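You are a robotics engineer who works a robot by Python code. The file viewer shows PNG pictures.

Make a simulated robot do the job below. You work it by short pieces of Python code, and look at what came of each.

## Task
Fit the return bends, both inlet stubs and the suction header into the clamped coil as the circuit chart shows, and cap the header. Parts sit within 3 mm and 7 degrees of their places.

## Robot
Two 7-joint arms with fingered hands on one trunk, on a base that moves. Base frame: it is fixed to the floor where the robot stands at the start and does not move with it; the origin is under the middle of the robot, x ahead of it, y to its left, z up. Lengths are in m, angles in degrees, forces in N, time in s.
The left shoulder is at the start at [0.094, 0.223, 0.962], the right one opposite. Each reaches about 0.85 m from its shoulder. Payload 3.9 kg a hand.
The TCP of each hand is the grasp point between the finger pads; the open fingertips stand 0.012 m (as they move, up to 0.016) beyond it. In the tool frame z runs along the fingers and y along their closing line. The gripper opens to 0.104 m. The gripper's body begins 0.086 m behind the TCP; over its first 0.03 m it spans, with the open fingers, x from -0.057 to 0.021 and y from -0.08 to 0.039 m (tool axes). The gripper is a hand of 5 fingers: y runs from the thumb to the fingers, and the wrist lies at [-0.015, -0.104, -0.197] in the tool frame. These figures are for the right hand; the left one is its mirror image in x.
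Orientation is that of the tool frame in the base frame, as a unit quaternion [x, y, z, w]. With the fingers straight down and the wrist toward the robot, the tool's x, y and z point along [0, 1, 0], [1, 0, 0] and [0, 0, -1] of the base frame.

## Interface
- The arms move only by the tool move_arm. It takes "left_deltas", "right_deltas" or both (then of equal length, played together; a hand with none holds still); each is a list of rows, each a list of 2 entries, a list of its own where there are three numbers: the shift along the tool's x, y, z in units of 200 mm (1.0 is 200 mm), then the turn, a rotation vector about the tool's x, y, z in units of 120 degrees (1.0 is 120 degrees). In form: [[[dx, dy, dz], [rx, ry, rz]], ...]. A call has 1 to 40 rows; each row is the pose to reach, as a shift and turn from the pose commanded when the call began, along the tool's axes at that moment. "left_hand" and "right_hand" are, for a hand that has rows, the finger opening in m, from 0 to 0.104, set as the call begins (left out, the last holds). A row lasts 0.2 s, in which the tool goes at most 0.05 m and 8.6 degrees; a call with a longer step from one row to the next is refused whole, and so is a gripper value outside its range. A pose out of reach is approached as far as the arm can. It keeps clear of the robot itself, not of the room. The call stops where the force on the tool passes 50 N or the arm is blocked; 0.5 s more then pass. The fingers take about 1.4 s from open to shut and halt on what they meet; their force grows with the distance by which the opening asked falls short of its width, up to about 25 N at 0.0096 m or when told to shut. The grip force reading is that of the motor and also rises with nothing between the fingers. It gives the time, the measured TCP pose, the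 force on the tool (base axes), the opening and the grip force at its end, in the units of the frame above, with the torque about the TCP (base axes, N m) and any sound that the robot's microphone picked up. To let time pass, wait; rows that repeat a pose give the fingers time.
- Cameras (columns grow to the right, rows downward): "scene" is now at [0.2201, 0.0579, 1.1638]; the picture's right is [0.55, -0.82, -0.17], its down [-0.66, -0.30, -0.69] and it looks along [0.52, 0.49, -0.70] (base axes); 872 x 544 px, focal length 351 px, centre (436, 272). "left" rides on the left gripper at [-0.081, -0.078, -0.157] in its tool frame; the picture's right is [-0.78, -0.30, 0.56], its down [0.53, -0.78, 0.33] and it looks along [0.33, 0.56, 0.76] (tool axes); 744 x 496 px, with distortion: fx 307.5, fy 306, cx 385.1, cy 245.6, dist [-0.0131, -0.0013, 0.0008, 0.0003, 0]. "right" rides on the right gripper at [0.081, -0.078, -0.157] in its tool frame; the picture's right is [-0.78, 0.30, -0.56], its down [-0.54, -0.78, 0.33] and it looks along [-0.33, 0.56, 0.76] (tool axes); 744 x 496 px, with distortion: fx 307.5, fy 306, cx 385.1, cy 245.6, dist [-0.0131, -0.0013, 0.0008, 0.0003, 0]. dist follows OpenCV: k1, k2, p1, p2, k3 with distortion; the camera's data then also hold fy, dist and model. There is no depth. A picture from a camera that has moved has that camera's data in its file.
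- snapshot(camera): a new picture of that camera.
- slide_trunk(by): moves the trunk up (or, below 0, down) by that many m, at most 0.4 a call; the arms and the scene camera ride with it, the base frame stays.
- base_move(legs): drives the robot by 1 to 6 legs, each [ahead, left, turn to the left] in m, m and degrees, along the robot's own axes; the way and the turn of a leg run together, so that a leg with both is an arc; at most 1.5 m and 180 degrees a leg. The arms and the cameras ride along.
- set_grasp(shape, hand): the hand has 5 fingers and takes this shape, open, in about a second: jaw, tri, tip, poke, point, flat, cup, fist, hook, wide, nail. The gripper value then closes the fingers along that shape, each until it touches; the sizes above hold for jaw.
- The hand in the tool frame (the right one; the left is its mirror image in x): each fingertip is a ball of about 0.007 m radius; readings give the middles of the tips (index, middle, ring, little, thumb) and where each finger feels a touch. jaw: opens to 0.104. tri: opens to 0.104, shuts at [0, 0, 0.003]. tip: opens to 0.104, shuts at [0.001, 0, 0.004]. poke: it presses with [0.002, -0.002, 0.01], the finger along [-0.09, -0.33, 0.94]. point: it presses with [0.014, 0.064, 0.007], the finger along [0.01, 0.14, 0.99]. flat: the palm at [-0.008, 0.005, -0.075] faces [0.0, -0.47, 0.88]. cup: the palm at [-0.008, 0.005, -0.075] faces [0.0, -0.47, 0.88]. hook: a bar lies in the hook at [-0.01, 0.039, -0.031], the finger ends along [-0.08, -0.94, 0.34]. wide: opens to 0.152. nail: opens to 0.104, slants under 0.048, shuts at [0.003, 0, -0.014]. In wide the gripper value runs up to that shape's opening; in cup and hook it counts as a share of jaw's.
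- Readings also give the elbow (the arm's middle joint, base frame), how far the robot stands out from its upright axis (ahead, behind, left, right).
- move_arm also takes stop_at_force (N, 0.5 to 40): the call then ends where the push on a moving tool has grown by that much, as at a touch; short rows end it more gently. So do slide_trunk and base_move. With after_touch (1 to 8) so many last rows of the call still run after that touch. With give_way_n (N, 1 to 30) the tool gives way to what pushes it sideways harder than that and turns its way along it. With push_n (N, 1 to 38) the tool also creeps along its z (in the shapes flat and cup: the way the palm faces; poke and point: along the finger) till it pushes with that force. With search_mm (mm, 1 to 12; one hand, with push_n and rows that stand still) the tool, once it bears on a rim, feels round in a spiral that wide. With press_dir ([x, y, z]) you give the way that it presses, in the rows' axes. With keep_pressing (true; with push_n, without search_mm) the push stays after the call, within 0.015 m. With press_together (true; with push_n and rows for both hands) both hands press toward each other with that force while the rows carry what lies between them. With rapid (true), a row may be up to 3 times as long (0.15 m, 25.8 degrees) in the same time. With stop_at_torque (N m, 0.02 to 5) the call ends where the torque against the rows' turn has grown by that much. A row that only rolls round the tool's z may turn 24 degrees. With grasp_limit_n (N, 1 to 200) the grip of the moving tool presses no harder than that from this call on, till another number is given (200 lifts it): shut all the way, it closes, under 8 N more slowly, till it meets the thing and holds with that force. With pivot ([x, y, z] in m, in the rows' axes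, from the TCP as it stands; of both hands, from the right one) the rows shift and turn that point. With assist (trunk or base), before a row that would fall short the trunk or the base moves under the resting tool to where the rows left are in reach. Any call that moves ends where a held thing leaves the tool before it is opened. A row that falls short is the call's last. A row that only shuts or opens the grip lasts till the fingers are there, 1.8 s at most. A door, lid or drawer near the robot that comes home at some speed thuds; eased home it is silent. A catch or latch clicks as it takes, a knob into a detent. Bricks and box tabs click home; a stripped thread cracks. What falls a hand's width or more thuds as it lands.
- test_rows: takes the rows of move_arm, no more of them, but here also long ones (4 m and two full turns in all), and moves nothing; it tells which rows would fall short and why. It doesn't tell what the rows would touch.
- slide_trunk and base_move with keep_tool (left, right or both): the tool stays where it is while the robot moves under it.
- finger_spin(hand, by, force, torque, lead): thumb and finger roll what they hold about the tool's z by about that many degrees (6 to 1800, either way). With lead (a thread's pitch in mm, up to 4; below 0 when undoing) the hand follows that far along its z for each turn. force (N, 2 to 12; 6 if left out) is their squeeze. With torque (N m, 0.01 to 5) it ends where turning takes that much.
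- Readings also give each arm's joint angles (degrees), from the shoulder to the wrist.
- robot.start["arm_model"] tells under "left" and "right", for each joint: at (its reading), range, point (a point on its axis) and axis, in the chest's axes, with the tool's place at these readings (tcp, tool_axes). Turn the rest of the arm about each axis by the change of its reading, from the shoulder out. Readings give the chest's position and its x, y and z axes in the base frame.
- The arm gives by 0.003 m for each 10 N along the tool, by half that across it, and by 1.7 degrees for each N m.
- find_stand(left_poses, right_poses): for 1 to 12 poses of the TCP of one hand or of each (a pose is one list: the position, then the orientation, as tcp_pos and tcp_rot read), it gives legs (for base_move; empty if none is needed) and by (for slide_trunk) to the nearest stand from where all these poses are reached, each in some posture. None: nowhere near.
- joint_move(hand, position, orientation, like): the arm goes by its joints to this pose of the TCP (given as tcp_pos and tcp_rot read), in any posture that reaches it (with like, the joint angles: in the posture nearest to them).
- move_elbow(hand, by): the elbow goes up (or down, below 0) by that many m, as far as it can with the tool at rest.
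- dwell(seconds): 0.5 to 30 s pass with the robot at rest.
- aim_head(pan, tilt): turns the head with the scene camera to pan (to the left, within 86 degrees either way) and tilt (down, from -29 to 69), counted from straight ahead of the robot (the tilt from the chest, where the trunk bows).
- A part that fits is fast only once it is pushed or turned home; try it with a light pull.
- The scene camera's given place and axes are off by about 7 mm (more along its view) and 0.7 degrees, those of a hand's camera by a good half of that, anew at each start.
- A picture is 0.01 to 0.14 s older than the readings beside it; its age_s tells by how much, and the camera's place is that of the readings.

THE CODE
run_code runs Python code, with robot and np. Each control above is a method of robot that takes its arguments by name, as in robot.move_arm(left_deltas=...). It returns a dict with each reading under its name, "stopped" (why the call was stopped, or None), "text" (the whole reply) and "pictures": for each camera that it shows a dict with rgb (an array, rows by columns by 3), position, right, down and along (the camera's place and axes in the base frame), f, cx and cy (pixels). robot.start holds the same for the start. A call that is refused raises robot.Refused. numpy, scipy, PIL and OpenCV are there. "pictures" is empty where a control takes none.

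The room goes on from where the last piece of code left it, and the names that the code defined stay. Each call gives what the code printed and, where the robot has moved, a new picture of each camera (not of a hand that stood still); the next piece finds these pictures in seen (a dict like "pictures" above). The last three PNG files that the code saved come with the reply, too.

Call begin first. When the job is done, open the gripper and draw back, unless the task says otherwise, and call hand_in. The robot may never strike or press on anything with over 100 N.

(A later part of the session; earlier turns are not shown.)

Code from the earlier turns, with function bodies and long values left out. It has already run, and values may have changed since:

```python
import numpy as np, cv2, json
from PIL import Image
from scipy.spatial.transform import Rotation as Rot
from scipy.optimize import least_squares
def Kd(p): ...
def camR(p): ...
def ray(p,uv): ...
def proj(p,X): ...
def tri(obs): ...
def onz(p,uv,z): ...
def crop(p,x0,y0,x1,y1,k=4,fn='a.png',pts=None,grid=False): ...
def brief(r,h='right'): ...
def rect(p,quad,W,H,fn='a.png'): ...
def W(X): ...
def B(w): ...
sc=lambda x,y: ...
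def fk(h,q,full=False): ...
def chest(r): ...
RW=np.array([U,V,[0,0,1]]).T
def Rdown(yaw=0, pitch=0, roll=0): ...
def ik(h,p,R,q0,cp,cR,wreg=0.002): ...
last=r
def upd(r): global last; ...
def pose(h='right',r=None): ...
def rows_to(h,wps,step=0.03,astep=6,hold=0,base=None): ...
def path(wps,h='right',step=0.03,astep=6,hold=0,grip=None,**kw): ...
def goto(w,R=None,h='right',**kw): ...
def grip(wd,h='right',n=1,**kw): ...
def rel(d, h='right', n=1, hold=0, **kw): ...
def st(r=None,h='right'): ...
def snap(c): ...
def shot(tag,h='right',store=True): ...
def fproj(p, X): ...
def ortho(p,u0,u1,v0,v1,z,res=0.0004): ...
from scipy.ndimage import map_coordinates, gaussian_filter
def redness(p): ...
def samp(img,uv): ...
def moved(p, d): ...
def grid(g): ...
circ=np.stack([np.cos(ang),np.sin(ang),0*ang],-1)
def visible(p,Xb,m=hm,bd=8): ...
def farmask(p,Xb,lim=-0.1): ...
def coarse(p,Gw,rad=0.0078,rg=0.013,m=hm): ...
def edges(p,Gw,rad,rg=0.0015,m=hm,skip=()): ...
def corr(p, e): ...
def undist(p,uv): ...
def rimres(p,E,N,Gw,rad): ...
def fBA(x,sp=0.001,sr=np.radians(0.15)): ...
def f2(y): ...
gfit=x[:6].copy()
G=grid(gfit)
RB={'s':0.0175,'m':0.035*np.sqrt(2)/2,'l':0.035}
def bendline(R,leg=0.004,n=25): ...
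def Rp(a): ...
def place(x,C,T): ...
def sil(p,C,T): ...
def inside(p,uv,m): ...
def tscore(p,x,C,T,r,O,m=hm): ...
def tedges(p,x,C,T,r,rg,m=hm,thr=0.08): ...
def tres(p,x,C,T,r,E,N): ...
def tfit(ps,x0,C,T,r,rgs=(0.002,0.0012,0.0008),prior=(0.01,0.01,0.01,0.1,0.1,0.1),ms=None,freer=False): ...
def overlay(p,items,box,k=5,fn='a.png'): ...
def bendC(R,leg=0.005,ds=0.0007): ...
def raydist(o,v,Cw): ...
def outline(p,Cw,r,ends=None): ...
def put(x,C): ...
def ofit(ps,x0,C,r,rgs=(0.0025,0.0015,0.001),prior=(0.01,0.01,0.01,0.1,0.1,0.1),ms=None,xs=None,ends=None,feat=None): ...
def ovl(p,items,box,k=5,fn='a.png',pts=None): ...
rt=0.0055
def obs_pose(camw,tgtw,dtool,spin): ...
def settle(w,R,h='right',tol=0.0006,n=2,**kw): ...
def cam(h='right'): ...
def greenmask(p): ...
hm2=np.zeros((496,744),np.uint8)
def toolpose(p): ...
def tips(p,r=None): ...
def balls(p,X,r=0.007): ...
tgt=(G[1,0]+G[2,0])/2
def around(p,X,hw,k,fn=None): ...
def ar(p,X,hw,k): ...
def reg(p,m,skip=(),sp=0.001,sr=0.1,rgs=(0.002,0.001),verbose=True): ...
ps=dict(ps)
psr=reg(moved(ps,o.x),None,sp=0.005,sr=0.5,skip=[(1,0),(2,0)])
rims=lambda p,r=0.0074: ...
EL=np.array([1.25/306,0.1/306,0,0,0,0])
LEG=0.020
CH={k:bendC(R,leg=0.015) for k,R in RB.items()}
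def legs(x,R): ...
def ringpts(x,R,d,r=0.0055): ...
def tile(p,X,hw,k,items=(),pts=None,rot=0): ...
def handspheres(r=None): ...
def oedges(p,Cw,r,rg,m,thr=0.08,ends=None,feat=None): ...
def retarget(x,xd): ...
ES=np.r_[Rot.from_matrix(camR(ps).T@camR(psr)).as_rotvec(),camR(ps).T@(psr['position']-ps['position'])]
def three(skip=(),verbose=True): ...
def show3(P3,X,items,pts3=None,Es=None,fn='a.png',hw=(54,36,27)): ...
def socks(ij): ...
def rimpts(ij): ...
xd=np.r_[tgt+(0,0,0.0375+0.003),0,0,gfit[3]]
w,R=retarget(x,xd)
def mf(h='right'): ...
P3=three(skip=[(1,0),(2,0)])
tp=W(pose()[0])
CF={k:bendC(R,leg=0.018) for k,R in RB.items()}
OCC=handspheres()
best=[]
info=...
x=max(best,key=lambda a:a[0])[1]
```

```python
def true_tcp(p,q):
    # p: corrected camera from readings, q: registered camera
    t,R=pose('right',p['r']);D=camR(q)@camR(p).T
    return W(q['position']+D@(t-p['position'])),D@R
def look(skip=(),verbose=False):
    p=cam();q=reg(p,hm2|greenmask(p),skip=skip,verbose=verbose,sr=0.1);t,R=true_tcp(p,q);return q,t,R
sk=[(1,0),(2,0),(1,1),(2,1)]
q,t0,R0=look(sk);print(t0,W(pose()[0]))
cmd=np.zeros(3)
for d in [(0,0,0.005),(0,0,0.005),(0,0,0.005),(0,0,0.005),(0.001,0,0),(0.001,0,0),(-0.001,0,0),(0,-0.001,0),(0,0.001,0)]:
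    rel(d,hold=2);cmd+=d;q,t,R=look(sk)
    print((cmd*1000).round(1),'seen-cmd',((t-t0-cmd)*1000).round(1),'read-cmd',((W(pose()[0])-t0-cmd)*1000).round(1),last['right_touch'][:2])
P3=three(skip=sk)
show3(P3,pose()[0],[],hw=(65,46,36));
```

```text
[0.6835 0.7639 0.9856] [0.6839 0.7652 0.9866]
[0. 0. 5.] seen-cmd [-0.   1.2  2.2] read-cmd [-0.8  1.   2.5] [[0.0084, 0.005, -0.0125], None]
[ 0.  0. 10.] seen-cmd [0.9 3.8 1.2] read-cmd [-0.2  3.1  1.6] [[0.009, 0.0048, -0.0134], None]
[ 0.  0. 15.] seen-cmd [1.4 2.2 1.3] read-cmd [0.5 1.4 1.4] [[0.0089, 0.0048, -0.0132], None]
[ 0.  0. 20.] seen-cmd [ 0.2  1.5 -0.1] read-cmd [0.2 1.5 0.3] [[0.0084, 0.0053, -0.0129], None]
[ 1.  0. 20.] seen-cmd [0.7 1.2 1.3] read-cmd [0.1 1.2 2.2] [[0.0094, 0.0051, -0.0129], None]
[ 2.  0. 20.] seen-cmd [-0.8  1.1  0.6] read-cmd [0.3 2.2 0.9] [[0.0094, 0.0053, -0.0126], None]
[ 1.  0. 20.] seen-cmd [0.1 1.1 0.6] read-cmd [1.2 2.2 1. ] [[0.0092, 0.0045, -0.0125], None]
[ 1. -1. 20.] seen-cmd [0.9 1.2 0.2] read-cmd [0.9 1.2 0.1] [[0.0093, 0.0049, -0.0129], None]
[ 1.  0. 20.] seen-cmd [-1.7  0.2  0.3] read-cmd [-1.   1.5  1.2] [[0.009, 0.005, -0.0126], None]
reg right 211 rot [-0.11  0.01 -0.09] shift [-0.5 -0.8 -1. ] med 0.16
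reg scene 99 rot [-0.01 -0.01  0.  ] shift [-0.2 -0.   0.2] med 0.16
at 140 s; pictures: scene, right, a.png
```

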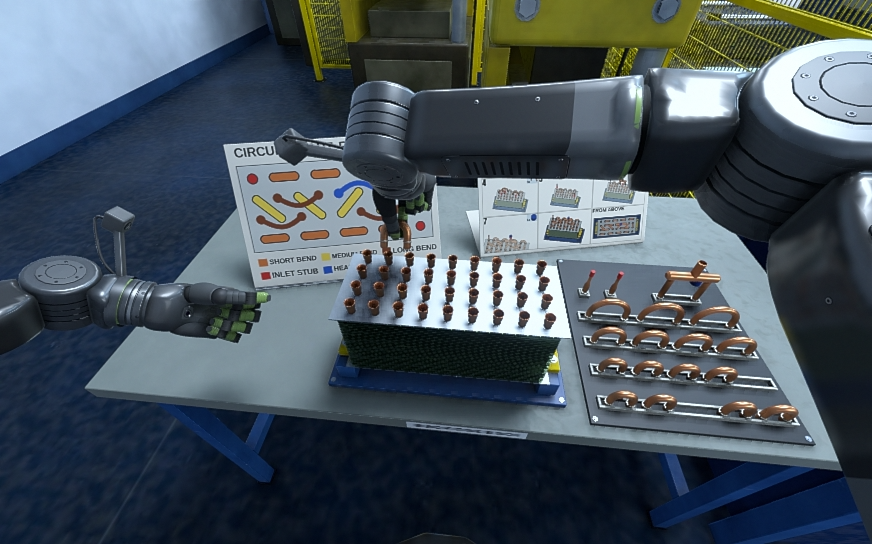

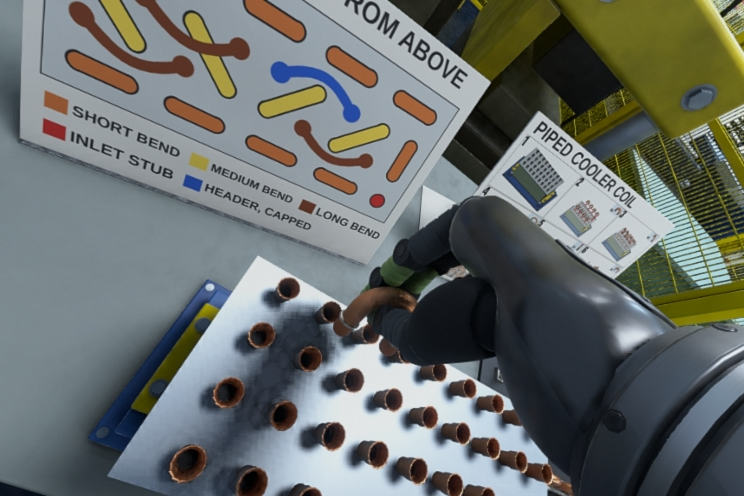

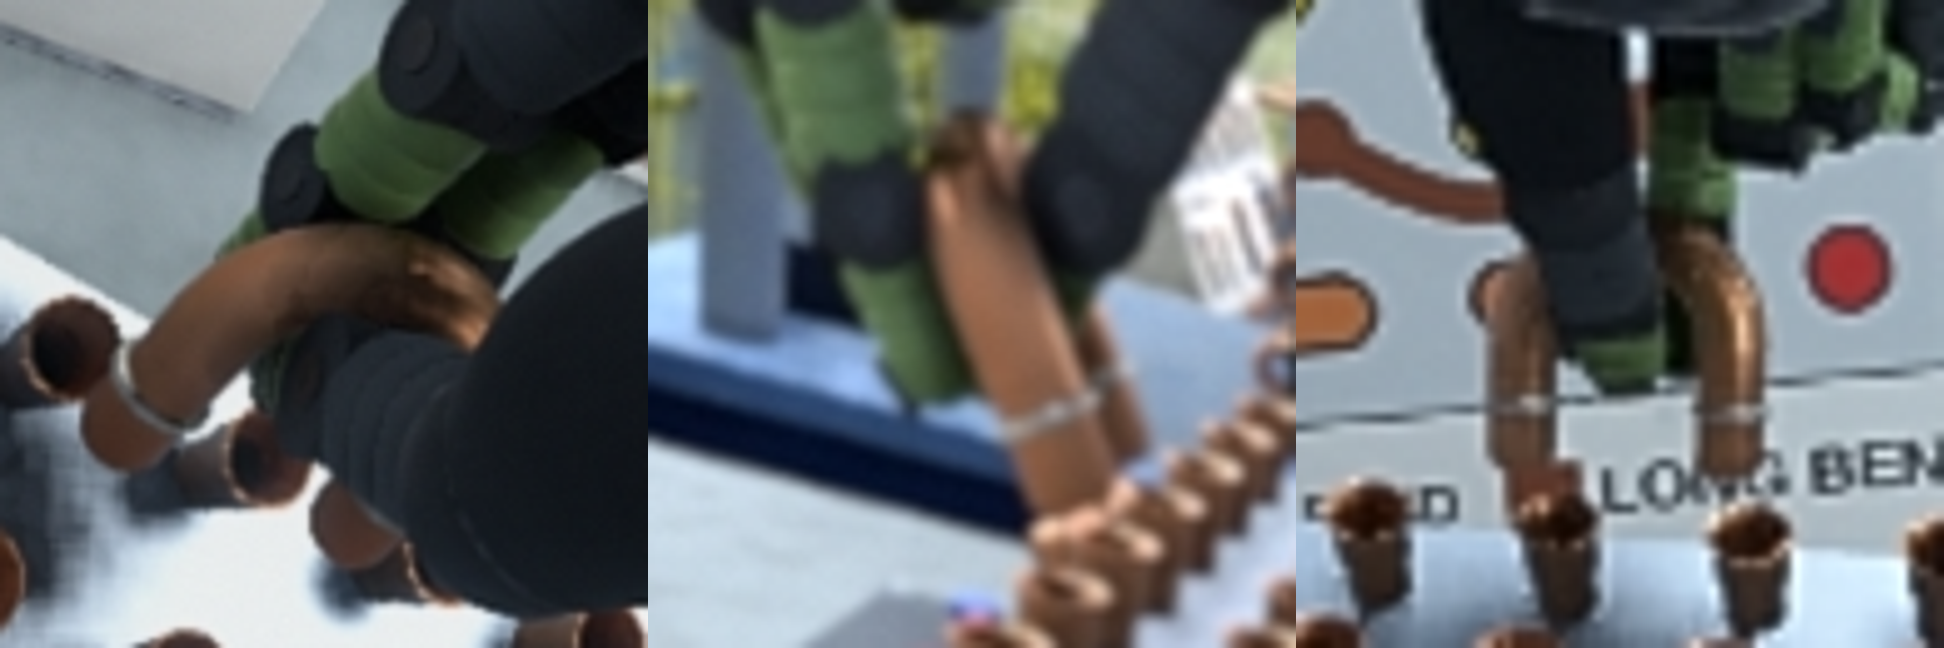

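```python
def fitpart(P3,x0,kind='s',prior=(0.01,0.01,0.01,0.1,0.2,0.1),rgs=(0.005,0.003,0.002,0.0015),C=None):
    global OCC
    OCC=handspheres()
    return ofit(P3,x0,CF[kind] if C is None else C,rt,ms=[None]*len(P3),prior=prior,rgs=rgs)
r=grip(0.005,n=4);st();print(last['right_fingertips'],last['right_touch'])
P3=three(skip=sk);tp=W(pose()[0])
x,info,Es=fitpart(P3,np.r_[tp+(0,0,0.012),0,np.radians(25),0]);print(((x[:3]-tp)*1000).round(1),np.degrees(x[3:]).round(1),info)
show3(P3,pose()[0]-(0,0,0.01),[(put(x,CF['s']),rt)],hw=(65,46,36));
```

```text
t 141.3 W [0.6838 0.7652 1.0065] pitch/roll/yaw [0.2 2.6 1.3] F [-1.1  0.7 -1.3] T [-0.03, 0.0, 0.03] w 0.0046 gf 0.2 q [ 112    2 -100   85   72  -75   88]
Traceback (most recent call last):
  File "code37", line 6, in <module>
    r=grip(0.005,n=4);st();print(last['right_fingertips'],last['right_touch'])
                                                          ~~~~^^^^^^^^^^^^^^^
KeyError: 'right_touch'
at 141 s; pictures: scene, right
```

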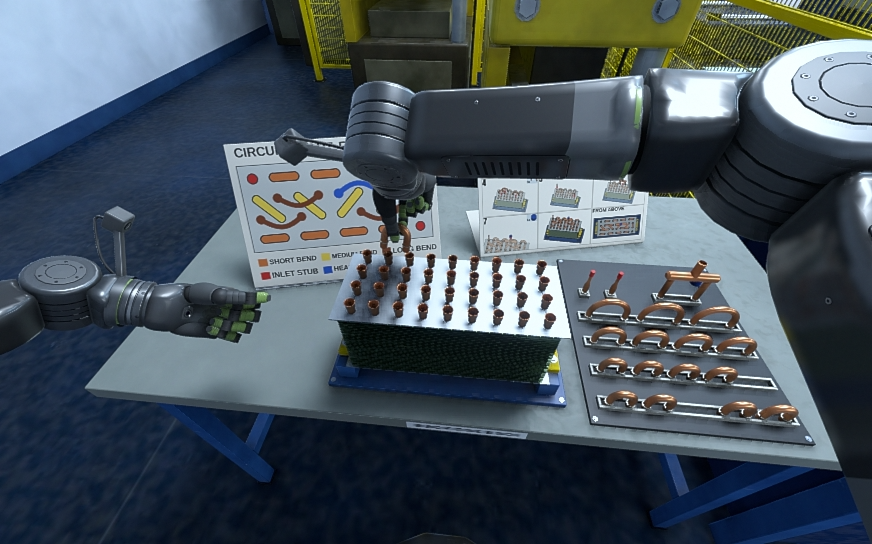

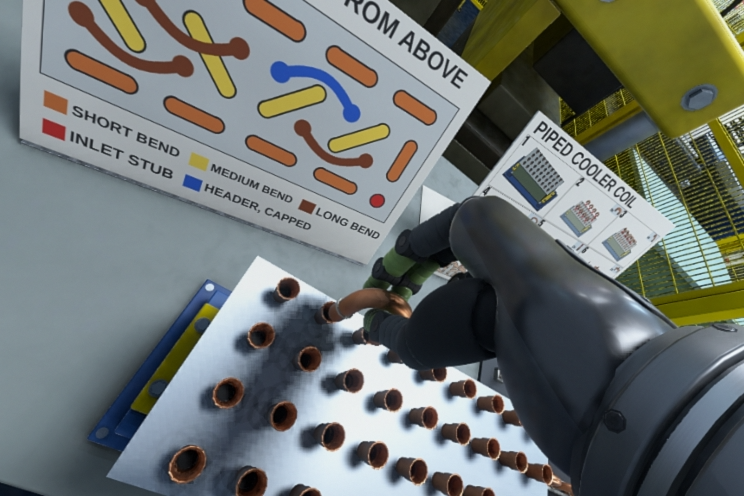

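```python
print(last['right_fingertips'])
P3=three(skip=sk);tp=W(pose()[0])
x,info,Es=fitpart(P3,np.r_[tp+(0,0,0.007),0,np.radians(10),0]);print(((x[:3]-tp)*1000).round(1),np.degrees(x[3:]).round(1),info,((legs(x,RB['s'])-G[[1,2],0])*1000).round(1))
show3(P3,pose()[0]-(0,0,0.015),[(put(x,CF['s']),rt)],ringpts(x,RB['s'],LEG),hw=(54,36,27));
```

```text
[[0.0093, 0.0087, 0.0048], [-0.0089, 0.0075, 0.0029], [-0.0248, -0.0064, -0.0594], [-0.0364, -0.0083, -0.0658], [-0.0001, -0.009, 0.0038]]
reg right 214 rot [-0.1   0.02 -0.09] shift [-0.5 -0.9 -0.9] med 0.17
reg scene 115 rot [-0.01 -0.01 -0.  ] shift [-0.2 -0.   0.1] med 0.17
[ 0.8 -5.4 10.2] [11.  19.8 -4.2] [(103, 0.27), (48, 0.51), (40, 0.54)] [[ -6.8   3.6  23.7]
 [-11.7   4.5  17.4]]
at 141 s; pictures: a.png
```

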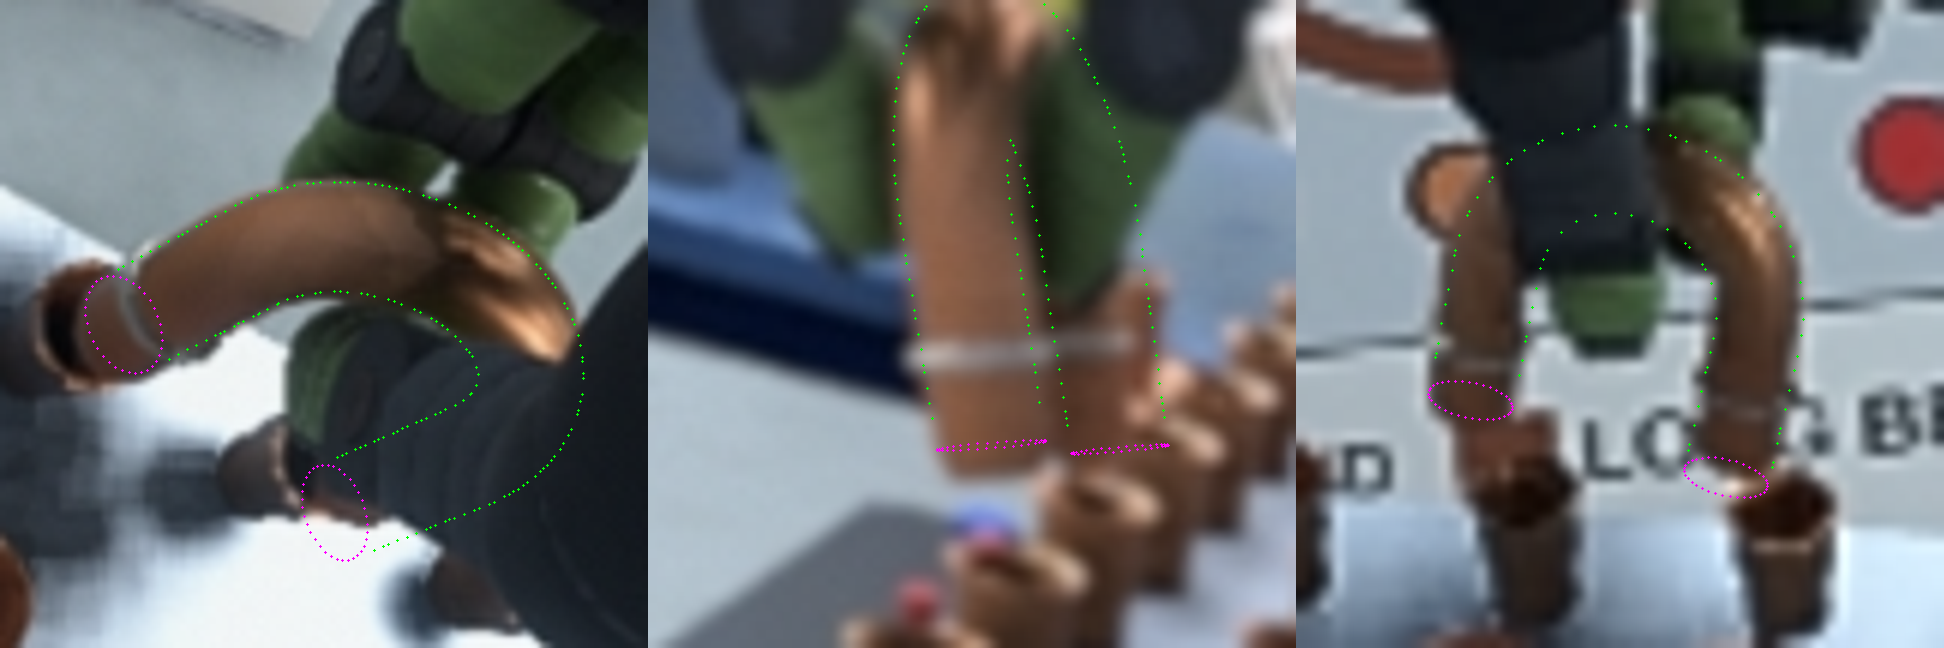

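```python
def chans(p):
    if 'ch' not in p:
        im=p['rgb'].astype(np.float32);redness(p)
        L=im@np.array([.3,.59,.11],np.float32)
        p['ch']=[gaussian_filter(c,0.35) for c in (np.log(L+30),(im[...,0]-im[...,1])/(L+40),(im[...,0]-im[...,2])/(L+40))]
    return p['ch']
# generic part: list of primitives in the part frame
class Part:
    def __init__(s,C,r,flat,rings,tipsL):
        s.C=C;s.r=np.broadcast_to(r,len(C)).copy();s.flat=flat;s.rings=rings;s.tips=np.array(tipsL)
A72=np.radians(np.arange(0,360,7.5));C72=np.stack([np.cos(A72),np.sin(A72),0*A72],-1)
def mkbend(R,leg=0.020,ring=0.0105,r=0.0055):
    n=int(np.pi*R/0.0007)|1;th=np.linspace(-np.pi/2,np.pi/2,n);ls=np.arange(0.0007,leg+1e-9,0.0007)
    C=np.stack([0*th,R*np.sin(th),R*np.cos(th)-R],1);T=np.stack([0*th,np.cos(th),-np.sin(th)],1)
    ls=np.linspace(0,leg,29)[1:]
    C=np.vstack([[(0,-R,-R-l) for l in ls[::-1]],C,[(0,R,-R-l) for l in ls]]);T=np.vstack([[(0,0,1.)]*len(ls),T,[(0,0,-1.)]*len(ls)])
    P=Part(C,r,[((0,sg*R,-R-leg),r,-1) for sg in(1,-1)],[((0,sg*R,-R-leg+ring),r+0.0006) for sg in(1,-1)],[(0,R,-R-leg),(0,-R,-R-leg)]);P.T=T
    P.bad=np.abs(C[:,2]-(-R-leg+ring))<0.0022
    P.core=(C[:,2]>-R-leg+r*0.99)
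    return P
def feats(p,P,x):
    # returns points and outward normals in the part frame, and kinds (0 side, 1 end, 2 ring)
    Rm=Rp(x[3:6]);o=Rm.T@(p['position']-B(x[:3]));Q=[];N=[];K=[]
    d=P.C-o;d/=np.linalg.norm(d,axis=1)[:,None];n=np.cross(P.T,d);sn=np.linalg.norm(n,axis=1);n/=sn[:,None];ok=(sn>0.12)&~P.bad
    for sg in(1,-1): Q.append((P.C+sg*n*P.r[:,None])[ok]);N.append(sg*n[ok]);K.append(np.zeros(ok.sum()))
    def circle(c,r):
        q=np.array(c)+C72*r;d=q-o;d/=np.linalg.norm(d,axis=1)[:,None];t=np.cross([0,0,1.],C72);n=np.cross(t,d);n/=np.linalg.norm(n,axis=1)[:,None]+1e-9
        return q,d,n
    for c,r,sg in P.flat:
        q,d,n=circle(c,r);side=(C72*d).sum(1);face=sg*d[:,2]
        ok=(side*face<0)&(abs(side)>0.3*np.hypot(d[:,0],d[:,1]));n*=np.sign(sg*n[:,2])[:,None]
        Q.append(q[ok]);N.append(n[ok]);K.append(np.ones(ok.sum()))
    for c,r in P.rings:
        q,d,n=circle(c,r);ok=(C72*d).sum(1)<-0.45*np.hypot(d[:,0],d[:,1]);n*=np.sign(n[:,2])[:,None]
        Q.append(q[ok]);N.append(n[ok]);K.append(np.full(ok.sum(),2))
    Q,N,K=np.vstack(Q),np.vstack(N),np.concatenate(K)
    v=Q-o;dist=np.linalg.norm(v,axis=1);v/=dist[:,None];Cc=P.C[P.core];D=raydist(o,v,Cc)-P.r[P.core]
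    front=((Cc-o)@v.T).T<dist[:,None]-0.008
    hid=np.where((K==0)[:,None],D<-0.00015,(D<0)&front).any(1)
    if OCC is not None:
        Oc=(OCC[:,:3]-B(x[:3]))@Rm
        hid|=((raydist(o,v,Oc)<OCC[:,3]+0.0007)&(np.linalg.norm(Oc-o,axis=1)[None]<dist[:,None]+0.002)).any(1)
    return Q[~hid],N[~hid],K[~hid]
def measure(p,P,x,rg,zmin=None):
    Q,N,K=feats(p,P,x);Rm=Rp(x[3:6]);Qw=B(x[:3])+Q@Rm.T;Nw=N@Rm.T
    if zmin is not None: k=Qw[:,2]>zmin;Q,K,Qw,Nw=Q[k],K[k],Qw[k],Nw[k]
    if not len(Q): return Q,np.zeros((0,2)),np.zeros((0,2)),np.zeros(0),K
    a=fproj(p,Qw);px=np.linalg.norm(Qw[0]-p['position'])/p['f']
    v=Qw-p['position'];tg=np.cross(Nw,v/np.linalg.norm(v,axis=1)[:,None]);t2=fproj(p,Qw+tg*1e-4)-a;n2=np.c_[t2[:,1],-t2[:,0]];n2/=np.linalg.norm(n2,axis=1)[:,None]
    n2*=np.sign((n2*(fproj(p,Qw+Nw*1e-4)-a)).sum(1))[:,None]
    rp=max(1.2,rg/px);t=np.arange(-rp,rp+1e-9,0.1);S=a[:,None]+n2[:,None]*t[None,:,None];ch=chans(p);dd=0.6*n2[:,None]
    g=[samp(c,S-dd)-samp(c,S+dd) for c in ch]
    chroma=np.clip(1.2*g[1]+0.8*g[2],-0.1,None)
    sc=np.abs(g[0])*(1 if rg<0.0026 else 0.5)+1.5*chroma
    rd=[samp(c,S)-0.5*(samp(c,S-2.5*dd)+samp(c,S+2.5*dd)) for c in ch]
    sc=np.where((K==2)[:,None],rd[0]-1.0*rd[2],sc)*np.exp(-0.5*(t/(1.3*rp))**2)
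    k=sc.argmax(1);I=np.arange(len(a));E=S[I,k];wgt=np.clip(sc[I,k]/0.3,0,1)
    ins=samp(ch[2],E-1.8*n2);out=samp(ch[2],E+1.8*n2)
    ok=(k>0)&(k<len(t)-1)&(sc[I,k]>0.08)&inside(p,E,None)&((K==2)|(ins>out+0.04))
    # thin out to about one point per pixel
    dens=(np.linalg.norm(a[:,None]-a[None],axis=2)<1.0).sum(1);wgt=wgt/np.sqrt(dens)
    return Q[ok],E[ok],n2[ok],wgt[ok],K[ok]
SIG={'right':0.35,'left':0.4,'scene':0.35};SHF={'right':0.15,'left':0.5,'scene':0.2}
def pfit(ps,P,x0,prior,xs=None,rgs=(0.004,0.003,0.002,0.0015,0.001,0.001),zmin=None,extra=None):
    n=len(ps);x=np.r_[x0 if xs is None else xs,np.zeros(3*n)];prior=np.array(prior)
    shp=np.concatenate([[SHF[p['cam']]]*2+[0.4] for p in ps])
    for rg in rgs:
        M=[measure(p,P,x,rg,zmin) for p in ps]
        def rs(y):
            Rm=Rp(y[3:6]);o=B(y[:3])
            return [((fproj(p,o+m[0]@Rm.T)+y[6+3*i:8+3*i]-m[1])*m[2]).sum(1)+y[8+3*i]*(m[4]<2) for i,(p,m) in enumerate(zip(ps,M))]
        def f(y):
            out=[]
            for p,m,rr in zip(ps,M,rs(y)):
                e=rr/SIG[p['cam']];out.append(0.6*m[3]*np.sign(e)*np.sqrt(2*np.log1p(e*e/2)*(1 if rg<0.0026 else 1)+(0 if rg<0.0026 else 0.1*e*e)))
            return np.concatenate(out+[(y[:6]-x0)/prior,y[6:]/shp]+([extra(y[:6])] if extra else []))
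        o=least_squares(f,x,x_scale=np.r_[[0.001]*3,[0.03]*3,np.ones(3*n)],max_nfev=25);x=o.x
    cov=np.linalg.inv(o.jac.T@o.jac)[:6,:6]
    good=sum((m[3]*(abs(a)<0.5)).sum() for m,a in zip(M,rs(x)))
    return x[:6],dict(n=[len(a) for a in rs(x)],med=[float(np.median(abs(a)).round(2)) if len(a) else None for a in rs(x)],sh=x[6:].round(1),good=round(good,1),sd=np.r_[np.sqrt(np.diag(cov))[:3]*1000,np.degrees(np.sqrt(np.diag(cov))[3:])].round(1)),M
def showfit(P3,P,x,X,M=None,hw=(54,36,27),fn='a.png',pts3=None):
    tl=[]
    for i,(p,h) in enumerate(zip(P3,hw)):
        k=int(round(324/h));cx,cy=np.round(fproj(p,X)).astype(int);c=crop(p,cx-h,cy-h,cx+h,cy+h,k,None)
        def dr(uv,col):
            for q in uv: cv2.circle(c,(int(round((q[0]-cx+h+.5)*k-.5)),int(round((q[1]-cy+h+.5)*k-.5))),1,col,-1)
        if P is not None: dr(fproj(p,put(x,feats(p,P,x)[0])),(0,255,0))
        if M is not None: dr(M[i][1],(255,0,255))
        if pts3 is not None: dr(fproj(p,pts3),(0,255,255))
        tl.append(cv2.resize(np.ascontiguousarray(np.rot90(c,1 if p['cam']=='left' else 0)),(648,648)))
    o=np.hstack(tl)
    if fn: Image.fromarray(o).save(fn)
    return o
OCC=handspheres();x1=x.copy()
for leg,ring in[(0.020,0.0105),(0.021,0.0105),(0.021,0.0115),(0.022,0.0115),(0.020,0.0095),(0.021,0.0095)]:
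    PS=mkbend(RB['s'],leg,ring)
    x,info,M=pfit(P3,PS,x1,(0.01,0.01,0.01,0.2,0.2,0.2))
    print(leg,ring,((x[:3]-tp)*1000).round(1),np.degrees(x[3:]).round(1),info)
PS=mkbend(RB['s'],0.021,0.0105);x,info,M=pfit(P3,PS,x1,(0.01,0.01,0.01,0.2,0.2,0.2))
showfit(P3,PS,x,pose()[0]-(0,0,0.012),M);
```

```text
0.02 0.0105 [ 1.8 -2.8  9.9] [ 9.3 16.9  5. ] {'n': [183, 133, 198], 'med': [0.26, 0.22, 0.26], 'sh': array([-0. ,  0. ,  0.2, -0.3, -0.2,  0.2,  0. , -0.1, -0. ]), 'good': np.float64(234.5), 'sd': array([0.3, 0.2, 0.4, 0.6, 0.5, 0.7])}
0.021 0.0105 [ 1.3 -3.  10.6] [ 9.  16.2  3.4] {'n': [177, 134, 203], 'med': [0.25, 0.2, 0.25], 'sh': array([-0. ,  0. ,  0.2, -0.1, -0.3,  0.2,  0. , -0.1, -0. ]), 'good': np.float64(234.8), 'sd': array([0.3, 0.2, 0.4, 0.5, 0.5, 0.7])}
0.021 0.0115 [ 1.5 -3.3 10.3] [ 9.4 16.3  3.3] {'n': [161, 131, 198], 'med': [0.24, 0.28, 0.27], 'sh': array([-0. ,  0. ,  0.2, -0.2, -0.2,  0.1, -0. , -0.1, -0.1]), 'good': np.float64(218.9), 'sd': array([0.3, 0.3, 0.4, 0.6, 0.5, 0.7])}
0.022 0.0115 [ 0.8 -4.3 11. ] [ 9.7 18.4 -1.5] {'n': [160, 161, 187], 'med': [0.28, 0.29, 0.25], 'sh': array([ 0. ,  0. ,  0.2, -0.2,  0.1,  0.4, -0. , -0.1, -0. ]), 'good': np.float64(237.7), 'sd': array([0.3, 0.2, 0.4, 0.5, 0.4, 0.6])}
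0.02 0.0095 [ 1.7 -2.9 10.2] [ 9.9 16.7  5.2] {'n': [183, 130, 196], 'med': [0.24, 0.31, 0.18], 'sh': array([-0. ,  0. ,  0.2, -0.1, -0.1,  0.3,  0.1, -0.1, -0. ]), 'good': np.float64(241.4), 'sd': array([0.3, 0.2, 0.4, 0.6, 0.5, 0.7])}
0.021 0.0095 [ 1.  -3.5 11. ] [ 9.1 18.5  0.4] {'n': [172, 153, 193], 'med': [0.27, 0.32, 0.21], 'sh': array([-0. ,  0. ,  0.2, -0.3, -0.1,  0.4,  0.1, -0.2, -0. ]), 'good': np.float64(232.5), 'sd': array([0.3, 0.3, 0.4, 0.6, 0.5, 0.7])}
at 141 s; pictures: a.png
```

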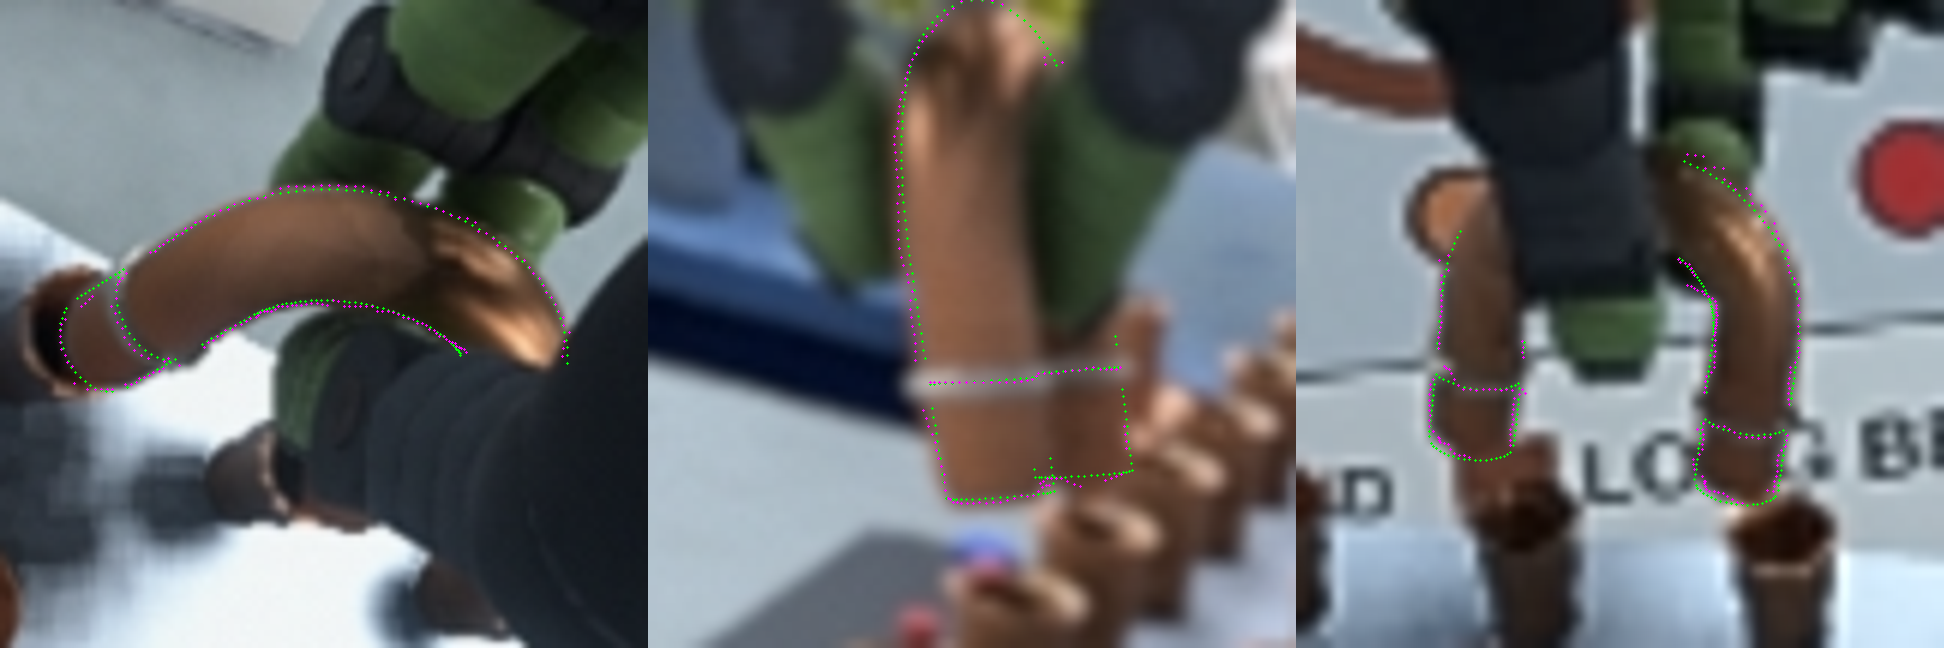

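```python
LEG=0.0205
PB={k:mkbend(R,LEG,0.010) for k,R in RB.items()}
def tiperr(P,x,ij): return ((W(put(x,P.tips))-socks(ij))*1000).round(1)
def goal(P,ij,h):
    s_=socks(ij);d=s_[0]-s_[-1];yaw=np.arctan2(-d[0],d[1]) if len(ij)>1 else 0
    return np.r_[s_.mean(0)+(0,0,h-P.tips[0][2]),0,0,yaw]
def carry(x,before):
    # predicted part pose after the hand has moved from 'before' to the present pose
    t0,R0=before;t1,R1=pose();D=R1@R0.T;Rn=RW.T@D@Rp(x[3:6]);e=Rot.from_matrix(Rn).as_euler('xyz')
    return np.r_[W(t1+D@(B(x[:3])-t0)),e]
def est(P,x0,ij,prior=(0.003,0.003,0.003,0.1,0.1,0.1),rgs=(0.003,0.002,0.0015,0.001,0.001),zmin=None,fn='a.png',hw=(54,36,27),X=None,quiet=False):
    global OCC,P3,M
    P3=three(skip=list(ij)+list(USED),verbose=False);OCC=handspheres()
    x,info,M=pfit(P3,P,x0,prior,rgs=rgs,zmin=zmin)
    if not quiet: print('ang',np.degrees(x[3:]).round(1),'tips',tiperr(P,x,ij).tolist(),'inhand',(pose()[1].T@(B(x[:3])-pose()[0])*1000).round(1),'F',mf(),'w',last['right_gripper_width'],info['n'],info['med'],info['sh'])
    if fn: showfit(P3,P,x,put(x,P.tips).mean(0)+(0,0,0.012) if X is None else X,None,hw,fn,rimpts(ij))
    return x
USED=[]
P=PB['s'];ij=[(1,0),(2,0)]
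x,info,M=pfit(P3,P,x1,(0.01,0.01,0.01,0.2,0.2,0.2))
b=pose();w,R=retarget(x,goal(P,ij,0.012));print(w)
goto(w,R,step=0.004,astep=3,hold=3);st()
x=est(P,carry(x,b),ij)
```

```text
[0.6835 0.7651 1.0009]
t 143.6 W [0.6839 0.7653 1.0015] pitch/roll/yaw [16.9 -6.2 -2.4] F [ 0.1  0.7 -0.8] T [-0.04, -0.03, -0.01] w 0.0046 gf 0.1 q [ 109   -4 -102   90   52  -89   98]
ang [ 3.9  9.9 -3.1] tips [[-4.2, 2.8, 12.6], [-6.6, 3.0, 10.2]] inhand [-2.5  1.5 -8.5] F [ 0.4 -0.   0.3] w 0.0046 [187, 178, 162] [0.19, 0.32, 0.19] [-0.   0.   0.2  0.2 -0.2  0.2  0.1 -0.2 -0.1]
at 144 s; pictures: scene, right, a.png
```

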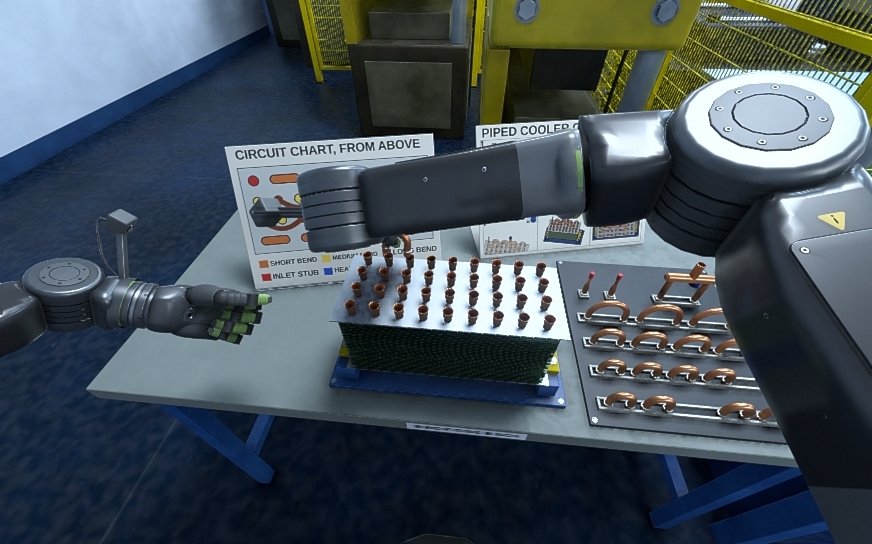

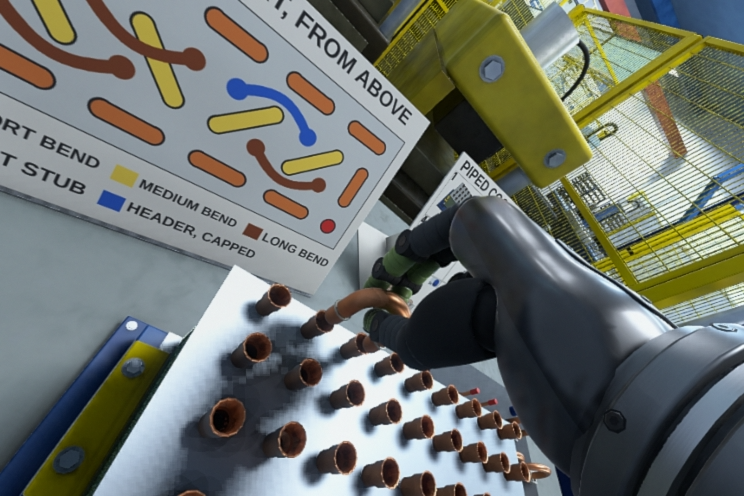

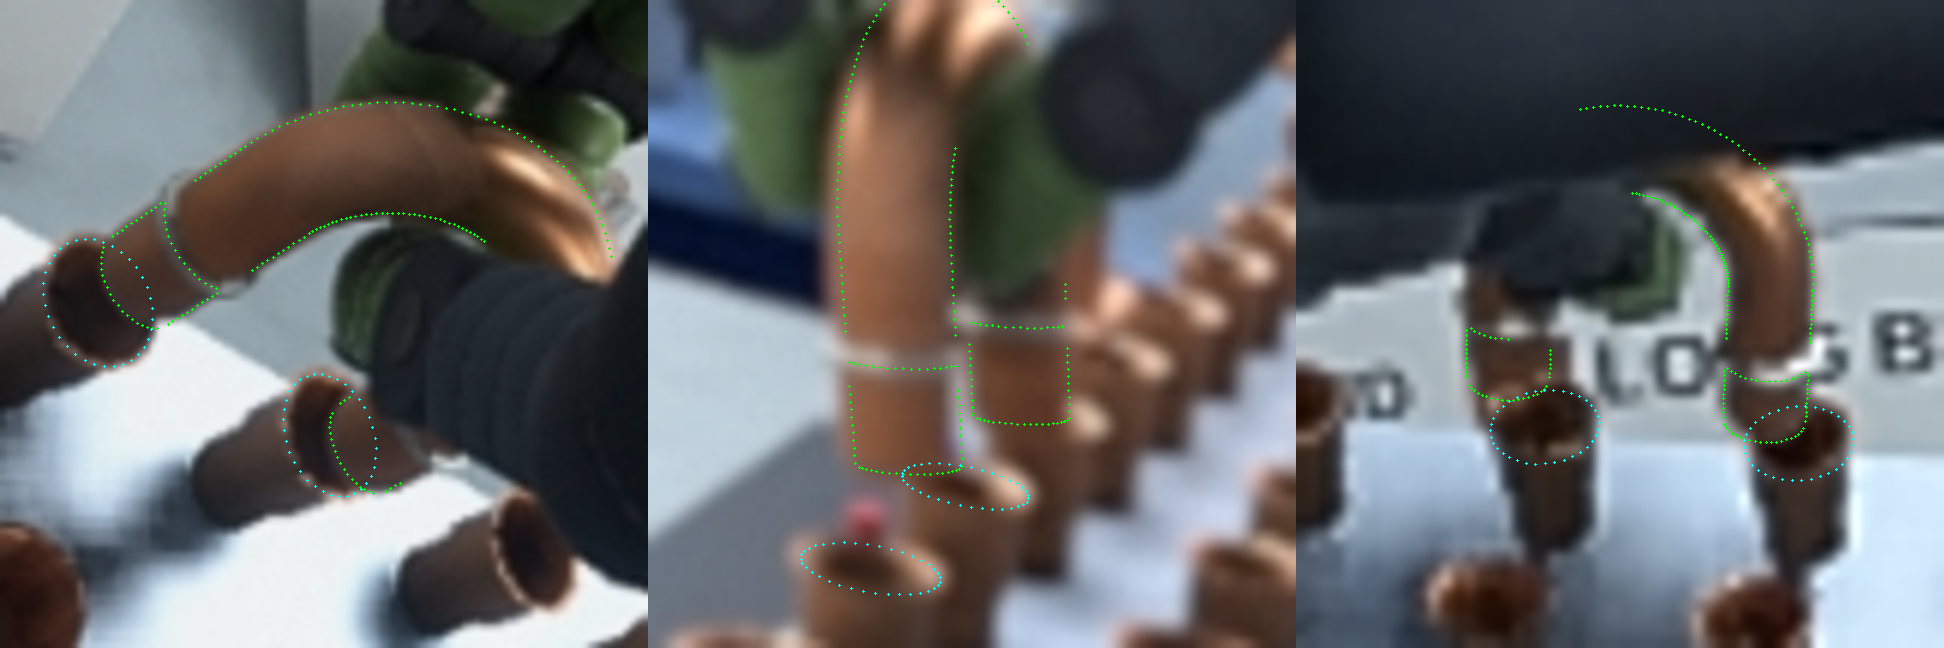

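```python
xa=x.copy()
for name,sub in(('all',[0,1,2]),('r+l',[0,1]),('l+s',[1,2]),('r+s',[0,2])):
    x,info,M=pfit([P3[i] for i in sub],P,xa,(0.01,0.01,0.01,0.2,0.2,0.2),rgs=(0.004,0.003,0.003,0.002,0.002,0.0015,0.001))
    print(name,np.degrees(x[3:]).round(1),tiperr(P,x,ij).tolist(),info)
x,info,M=pfit(P3,P,xa,(0.01,0.01,0.01,0.2,0.2,0.2),rgs=(0.004,0.003,0.003,0.002,0.002))
showfit(P3,P,x,put(x,P.tips).mean(0)+(0,0,0.02),M);
```

```text
all [ 4.1 10.2 -3.2] [[-4.2, 2.8, 12.5], [-6.7, 3.0, 10.1]] {'n': [186, 177, 165], 'med': [0.19, 0.33, 0.22], 'sh': array([-0. ,  0. ,  0.2,  0.2, -0.1,  0.3,  0.1, -0.2, -0.1]), 'good': np.float64(259.6), 'sd': array([0.3, 0.2, 0.3, 0.3, 0.4, 0.4])}
r+l [ 4.2 10.3 -3.5] [[-4.4, 3.0, 12.7], [-7.2, 3.2, 10.2]] {'n': [185, 173], 'med': [0.21, 0.29], 'sh': array([-0. ,  0. ,  0.2,  0.2, -0.2,  0.3]), 'good': np.float64(201.7), 'sd': array([0.4, 0.3, 0.4, 0.3, 0.4, 0.5])}
l+s [ 3.5  9.4 -4.9] [[-3.0, 2.5, 12.9], [-6.5, 2.7, 10.8]] {'n': [190, 155], 'med': [0.35, 0.15], 'sh': array([-0.2,  0.1,  0.2,  0. , -0.1, -0.1]), 'good': np.float64(138.3), 'sd': array([0.5, 0.4, 0.4, 0.6, 0.7, 0.7])}
r+s [ 4.3 10.4 -2.6] [[-4.2, 2.8, 12.4], [-6.4, 3.0, 9.8]] {'n': [189, 166], 'med': [0.22, 0.21], 'sh': array([-0. ,  0. ,  0.2,  0. , -0.2, -0.1]), 'good': np.float64(190.8), 'sd': array([0.4, 0.3, 0.4, 0.4, 0.5, 0.5])}
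at 144 s; pictures: a.png
```

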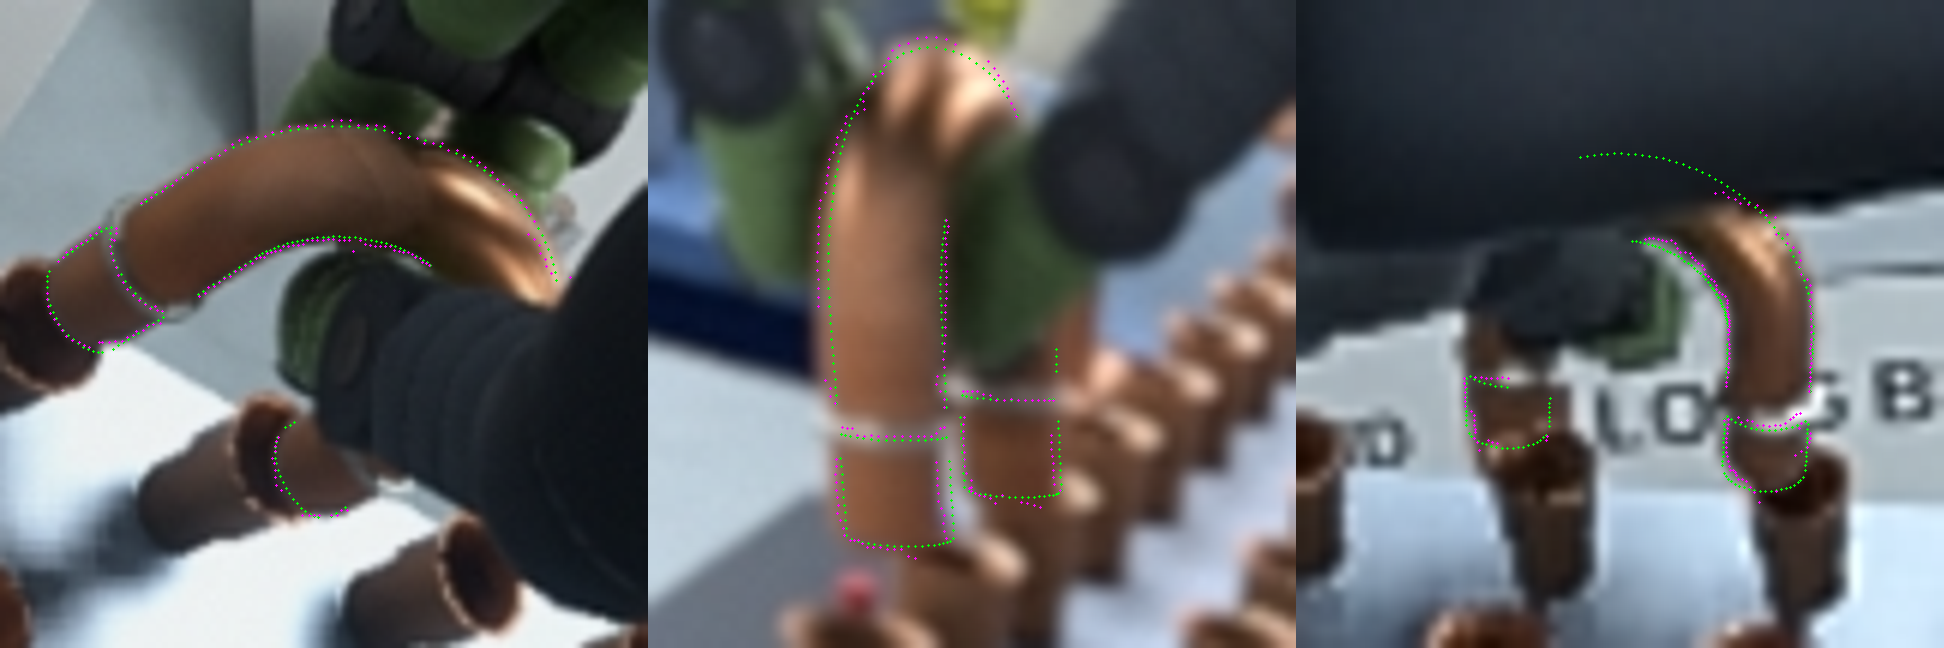

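```python
def goal2(P,ij,h,pitch=0,off=(0,0)):
    xd=goal(P,ij,h);xd[4]=pitch
    xd[:3]+=socks(ij).mean(0)+(off[0],off[1],h)-W(put(xd,P.tips)).mean(0);return xd
def mv(x,xd,step=0.004,hold=2,**kw):
    b=pose();w,R=retarget(x,xd);goto(w,R,step=step,astep=3,hold=hold,**kw);return carry(x,b)
x=mv(x,goal2(P,ij,0.005,x[4]));st()
x=est(P,x,ij)
```

```text
t 144.7 W [0.6905 0.7646 0.9956] pitch/roll/yaw [ 16.8 -10.1   1.8] F [-0.2  0.1 -0.6] T [0.0, 0.03, -0.03] w 0.0046 gf 0.1 q [ 105   -3 -100   90   47  -89   90]
ang [ 0.8 10.5  0.1] tips [[-0.9, -0.3, 5.8], [-1.1, -0.3, 5.3]] inhand [-3.1 -0.2 -8.9] F [0.2 0.1 0.4] w 0.0046 [168, 162, 122] [0.2, 0.22, 0.28] [-0.   0.   0.2  0.2 -0.1  0.4  0.1 -0.1 -0.1]
at 145 s; pictures: scene, right, a.png
```

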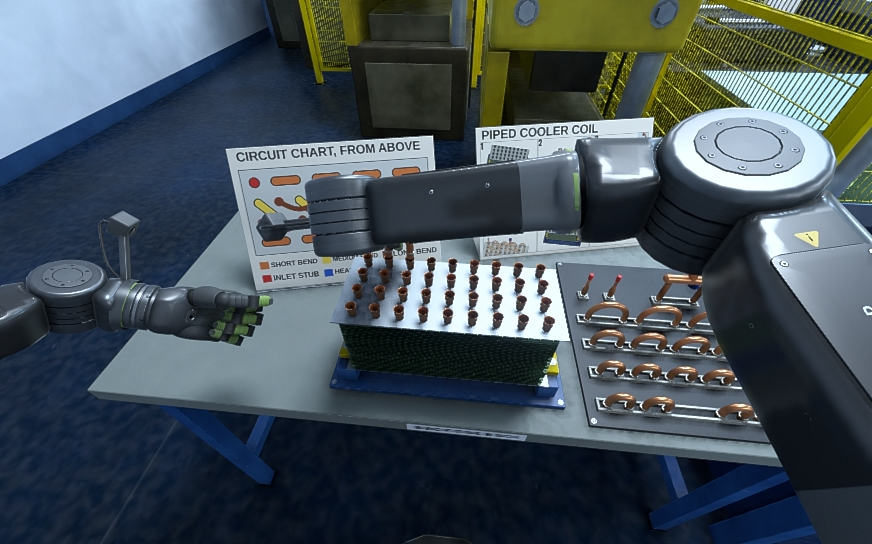

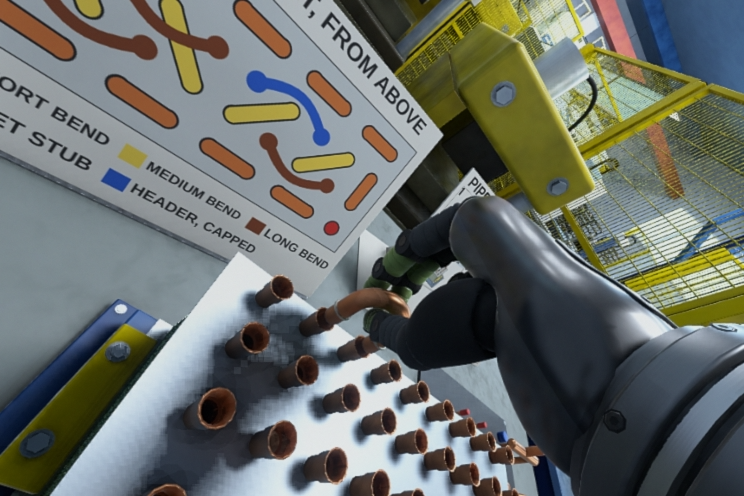

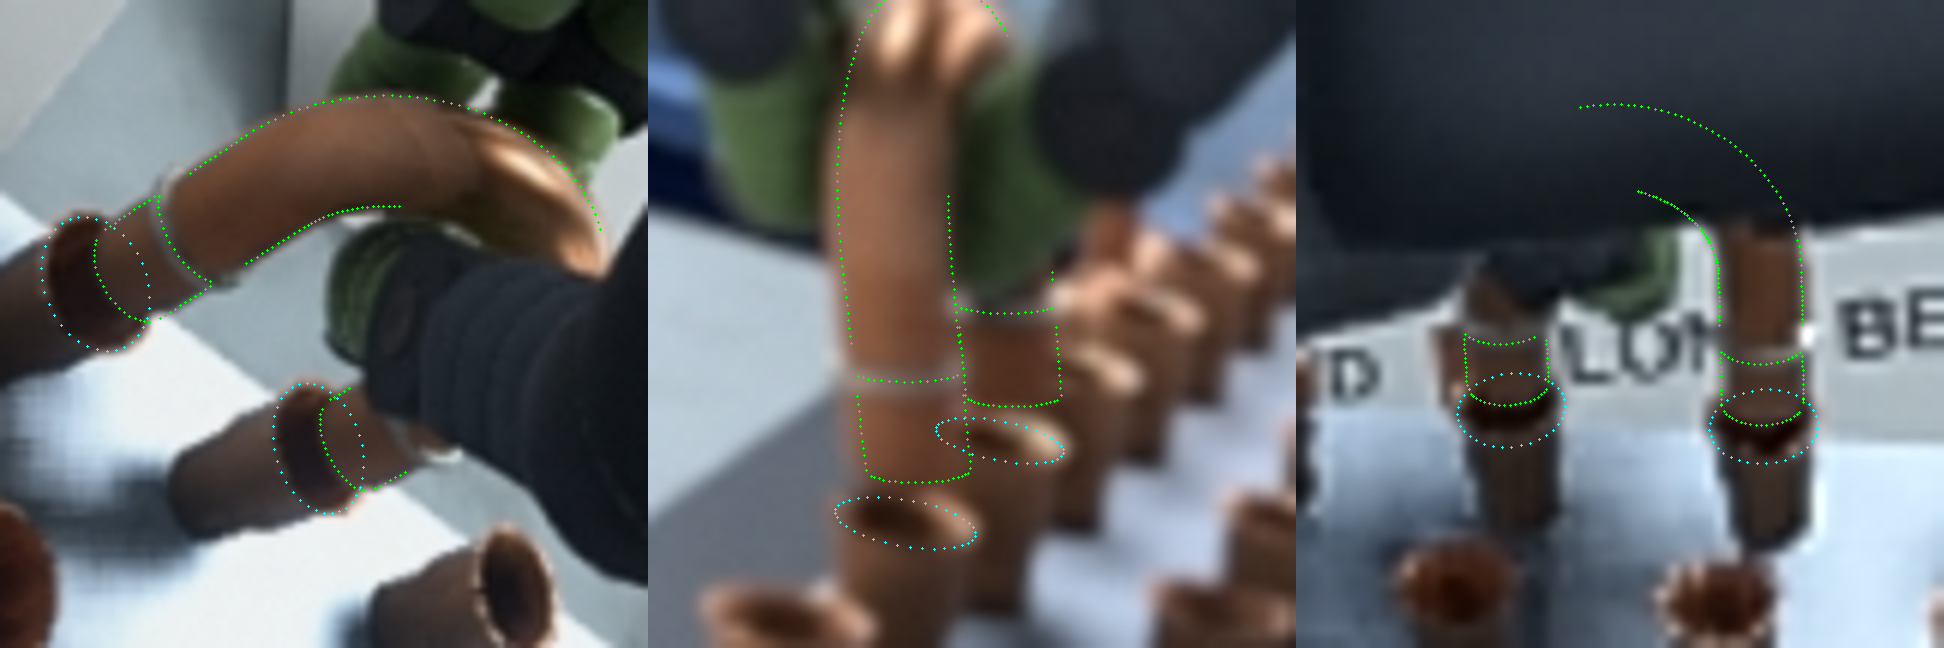

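```python
b=pose();rel((0.0003,0.0003,-0.0085),n=3,hold=2);st()
x=est(P,carry(x,b),ij,zmin=G[0,0,2]+0.001)
```

```text
t 145.9 W [0.6888 0.7628 0.9866] pitch/roll/yaw [ 16.8 -10.    1.8] F [0.2 0.9 0.5] T [0.02, 0.01, 0.0] w 0.0047 gf 0.1 q [100  -2 -96  90  43 -92  87]
ang [-0.1  9.1  1.6] tips [[-0.9, -0.1, -2.5], [-0.0, -0.1, -2.5]] inhand [ -0.6   1.6 -10. ] F [ 0.5  0.1 -0. ] w 0.0047 [147, 110, 58] [0.18, 0.25, 0.3] [-0.   0.   0.3  0.  -0.3  0.2 -0.  -0.   0.2]
at 146 s; pictures: scene, right, a.png
```

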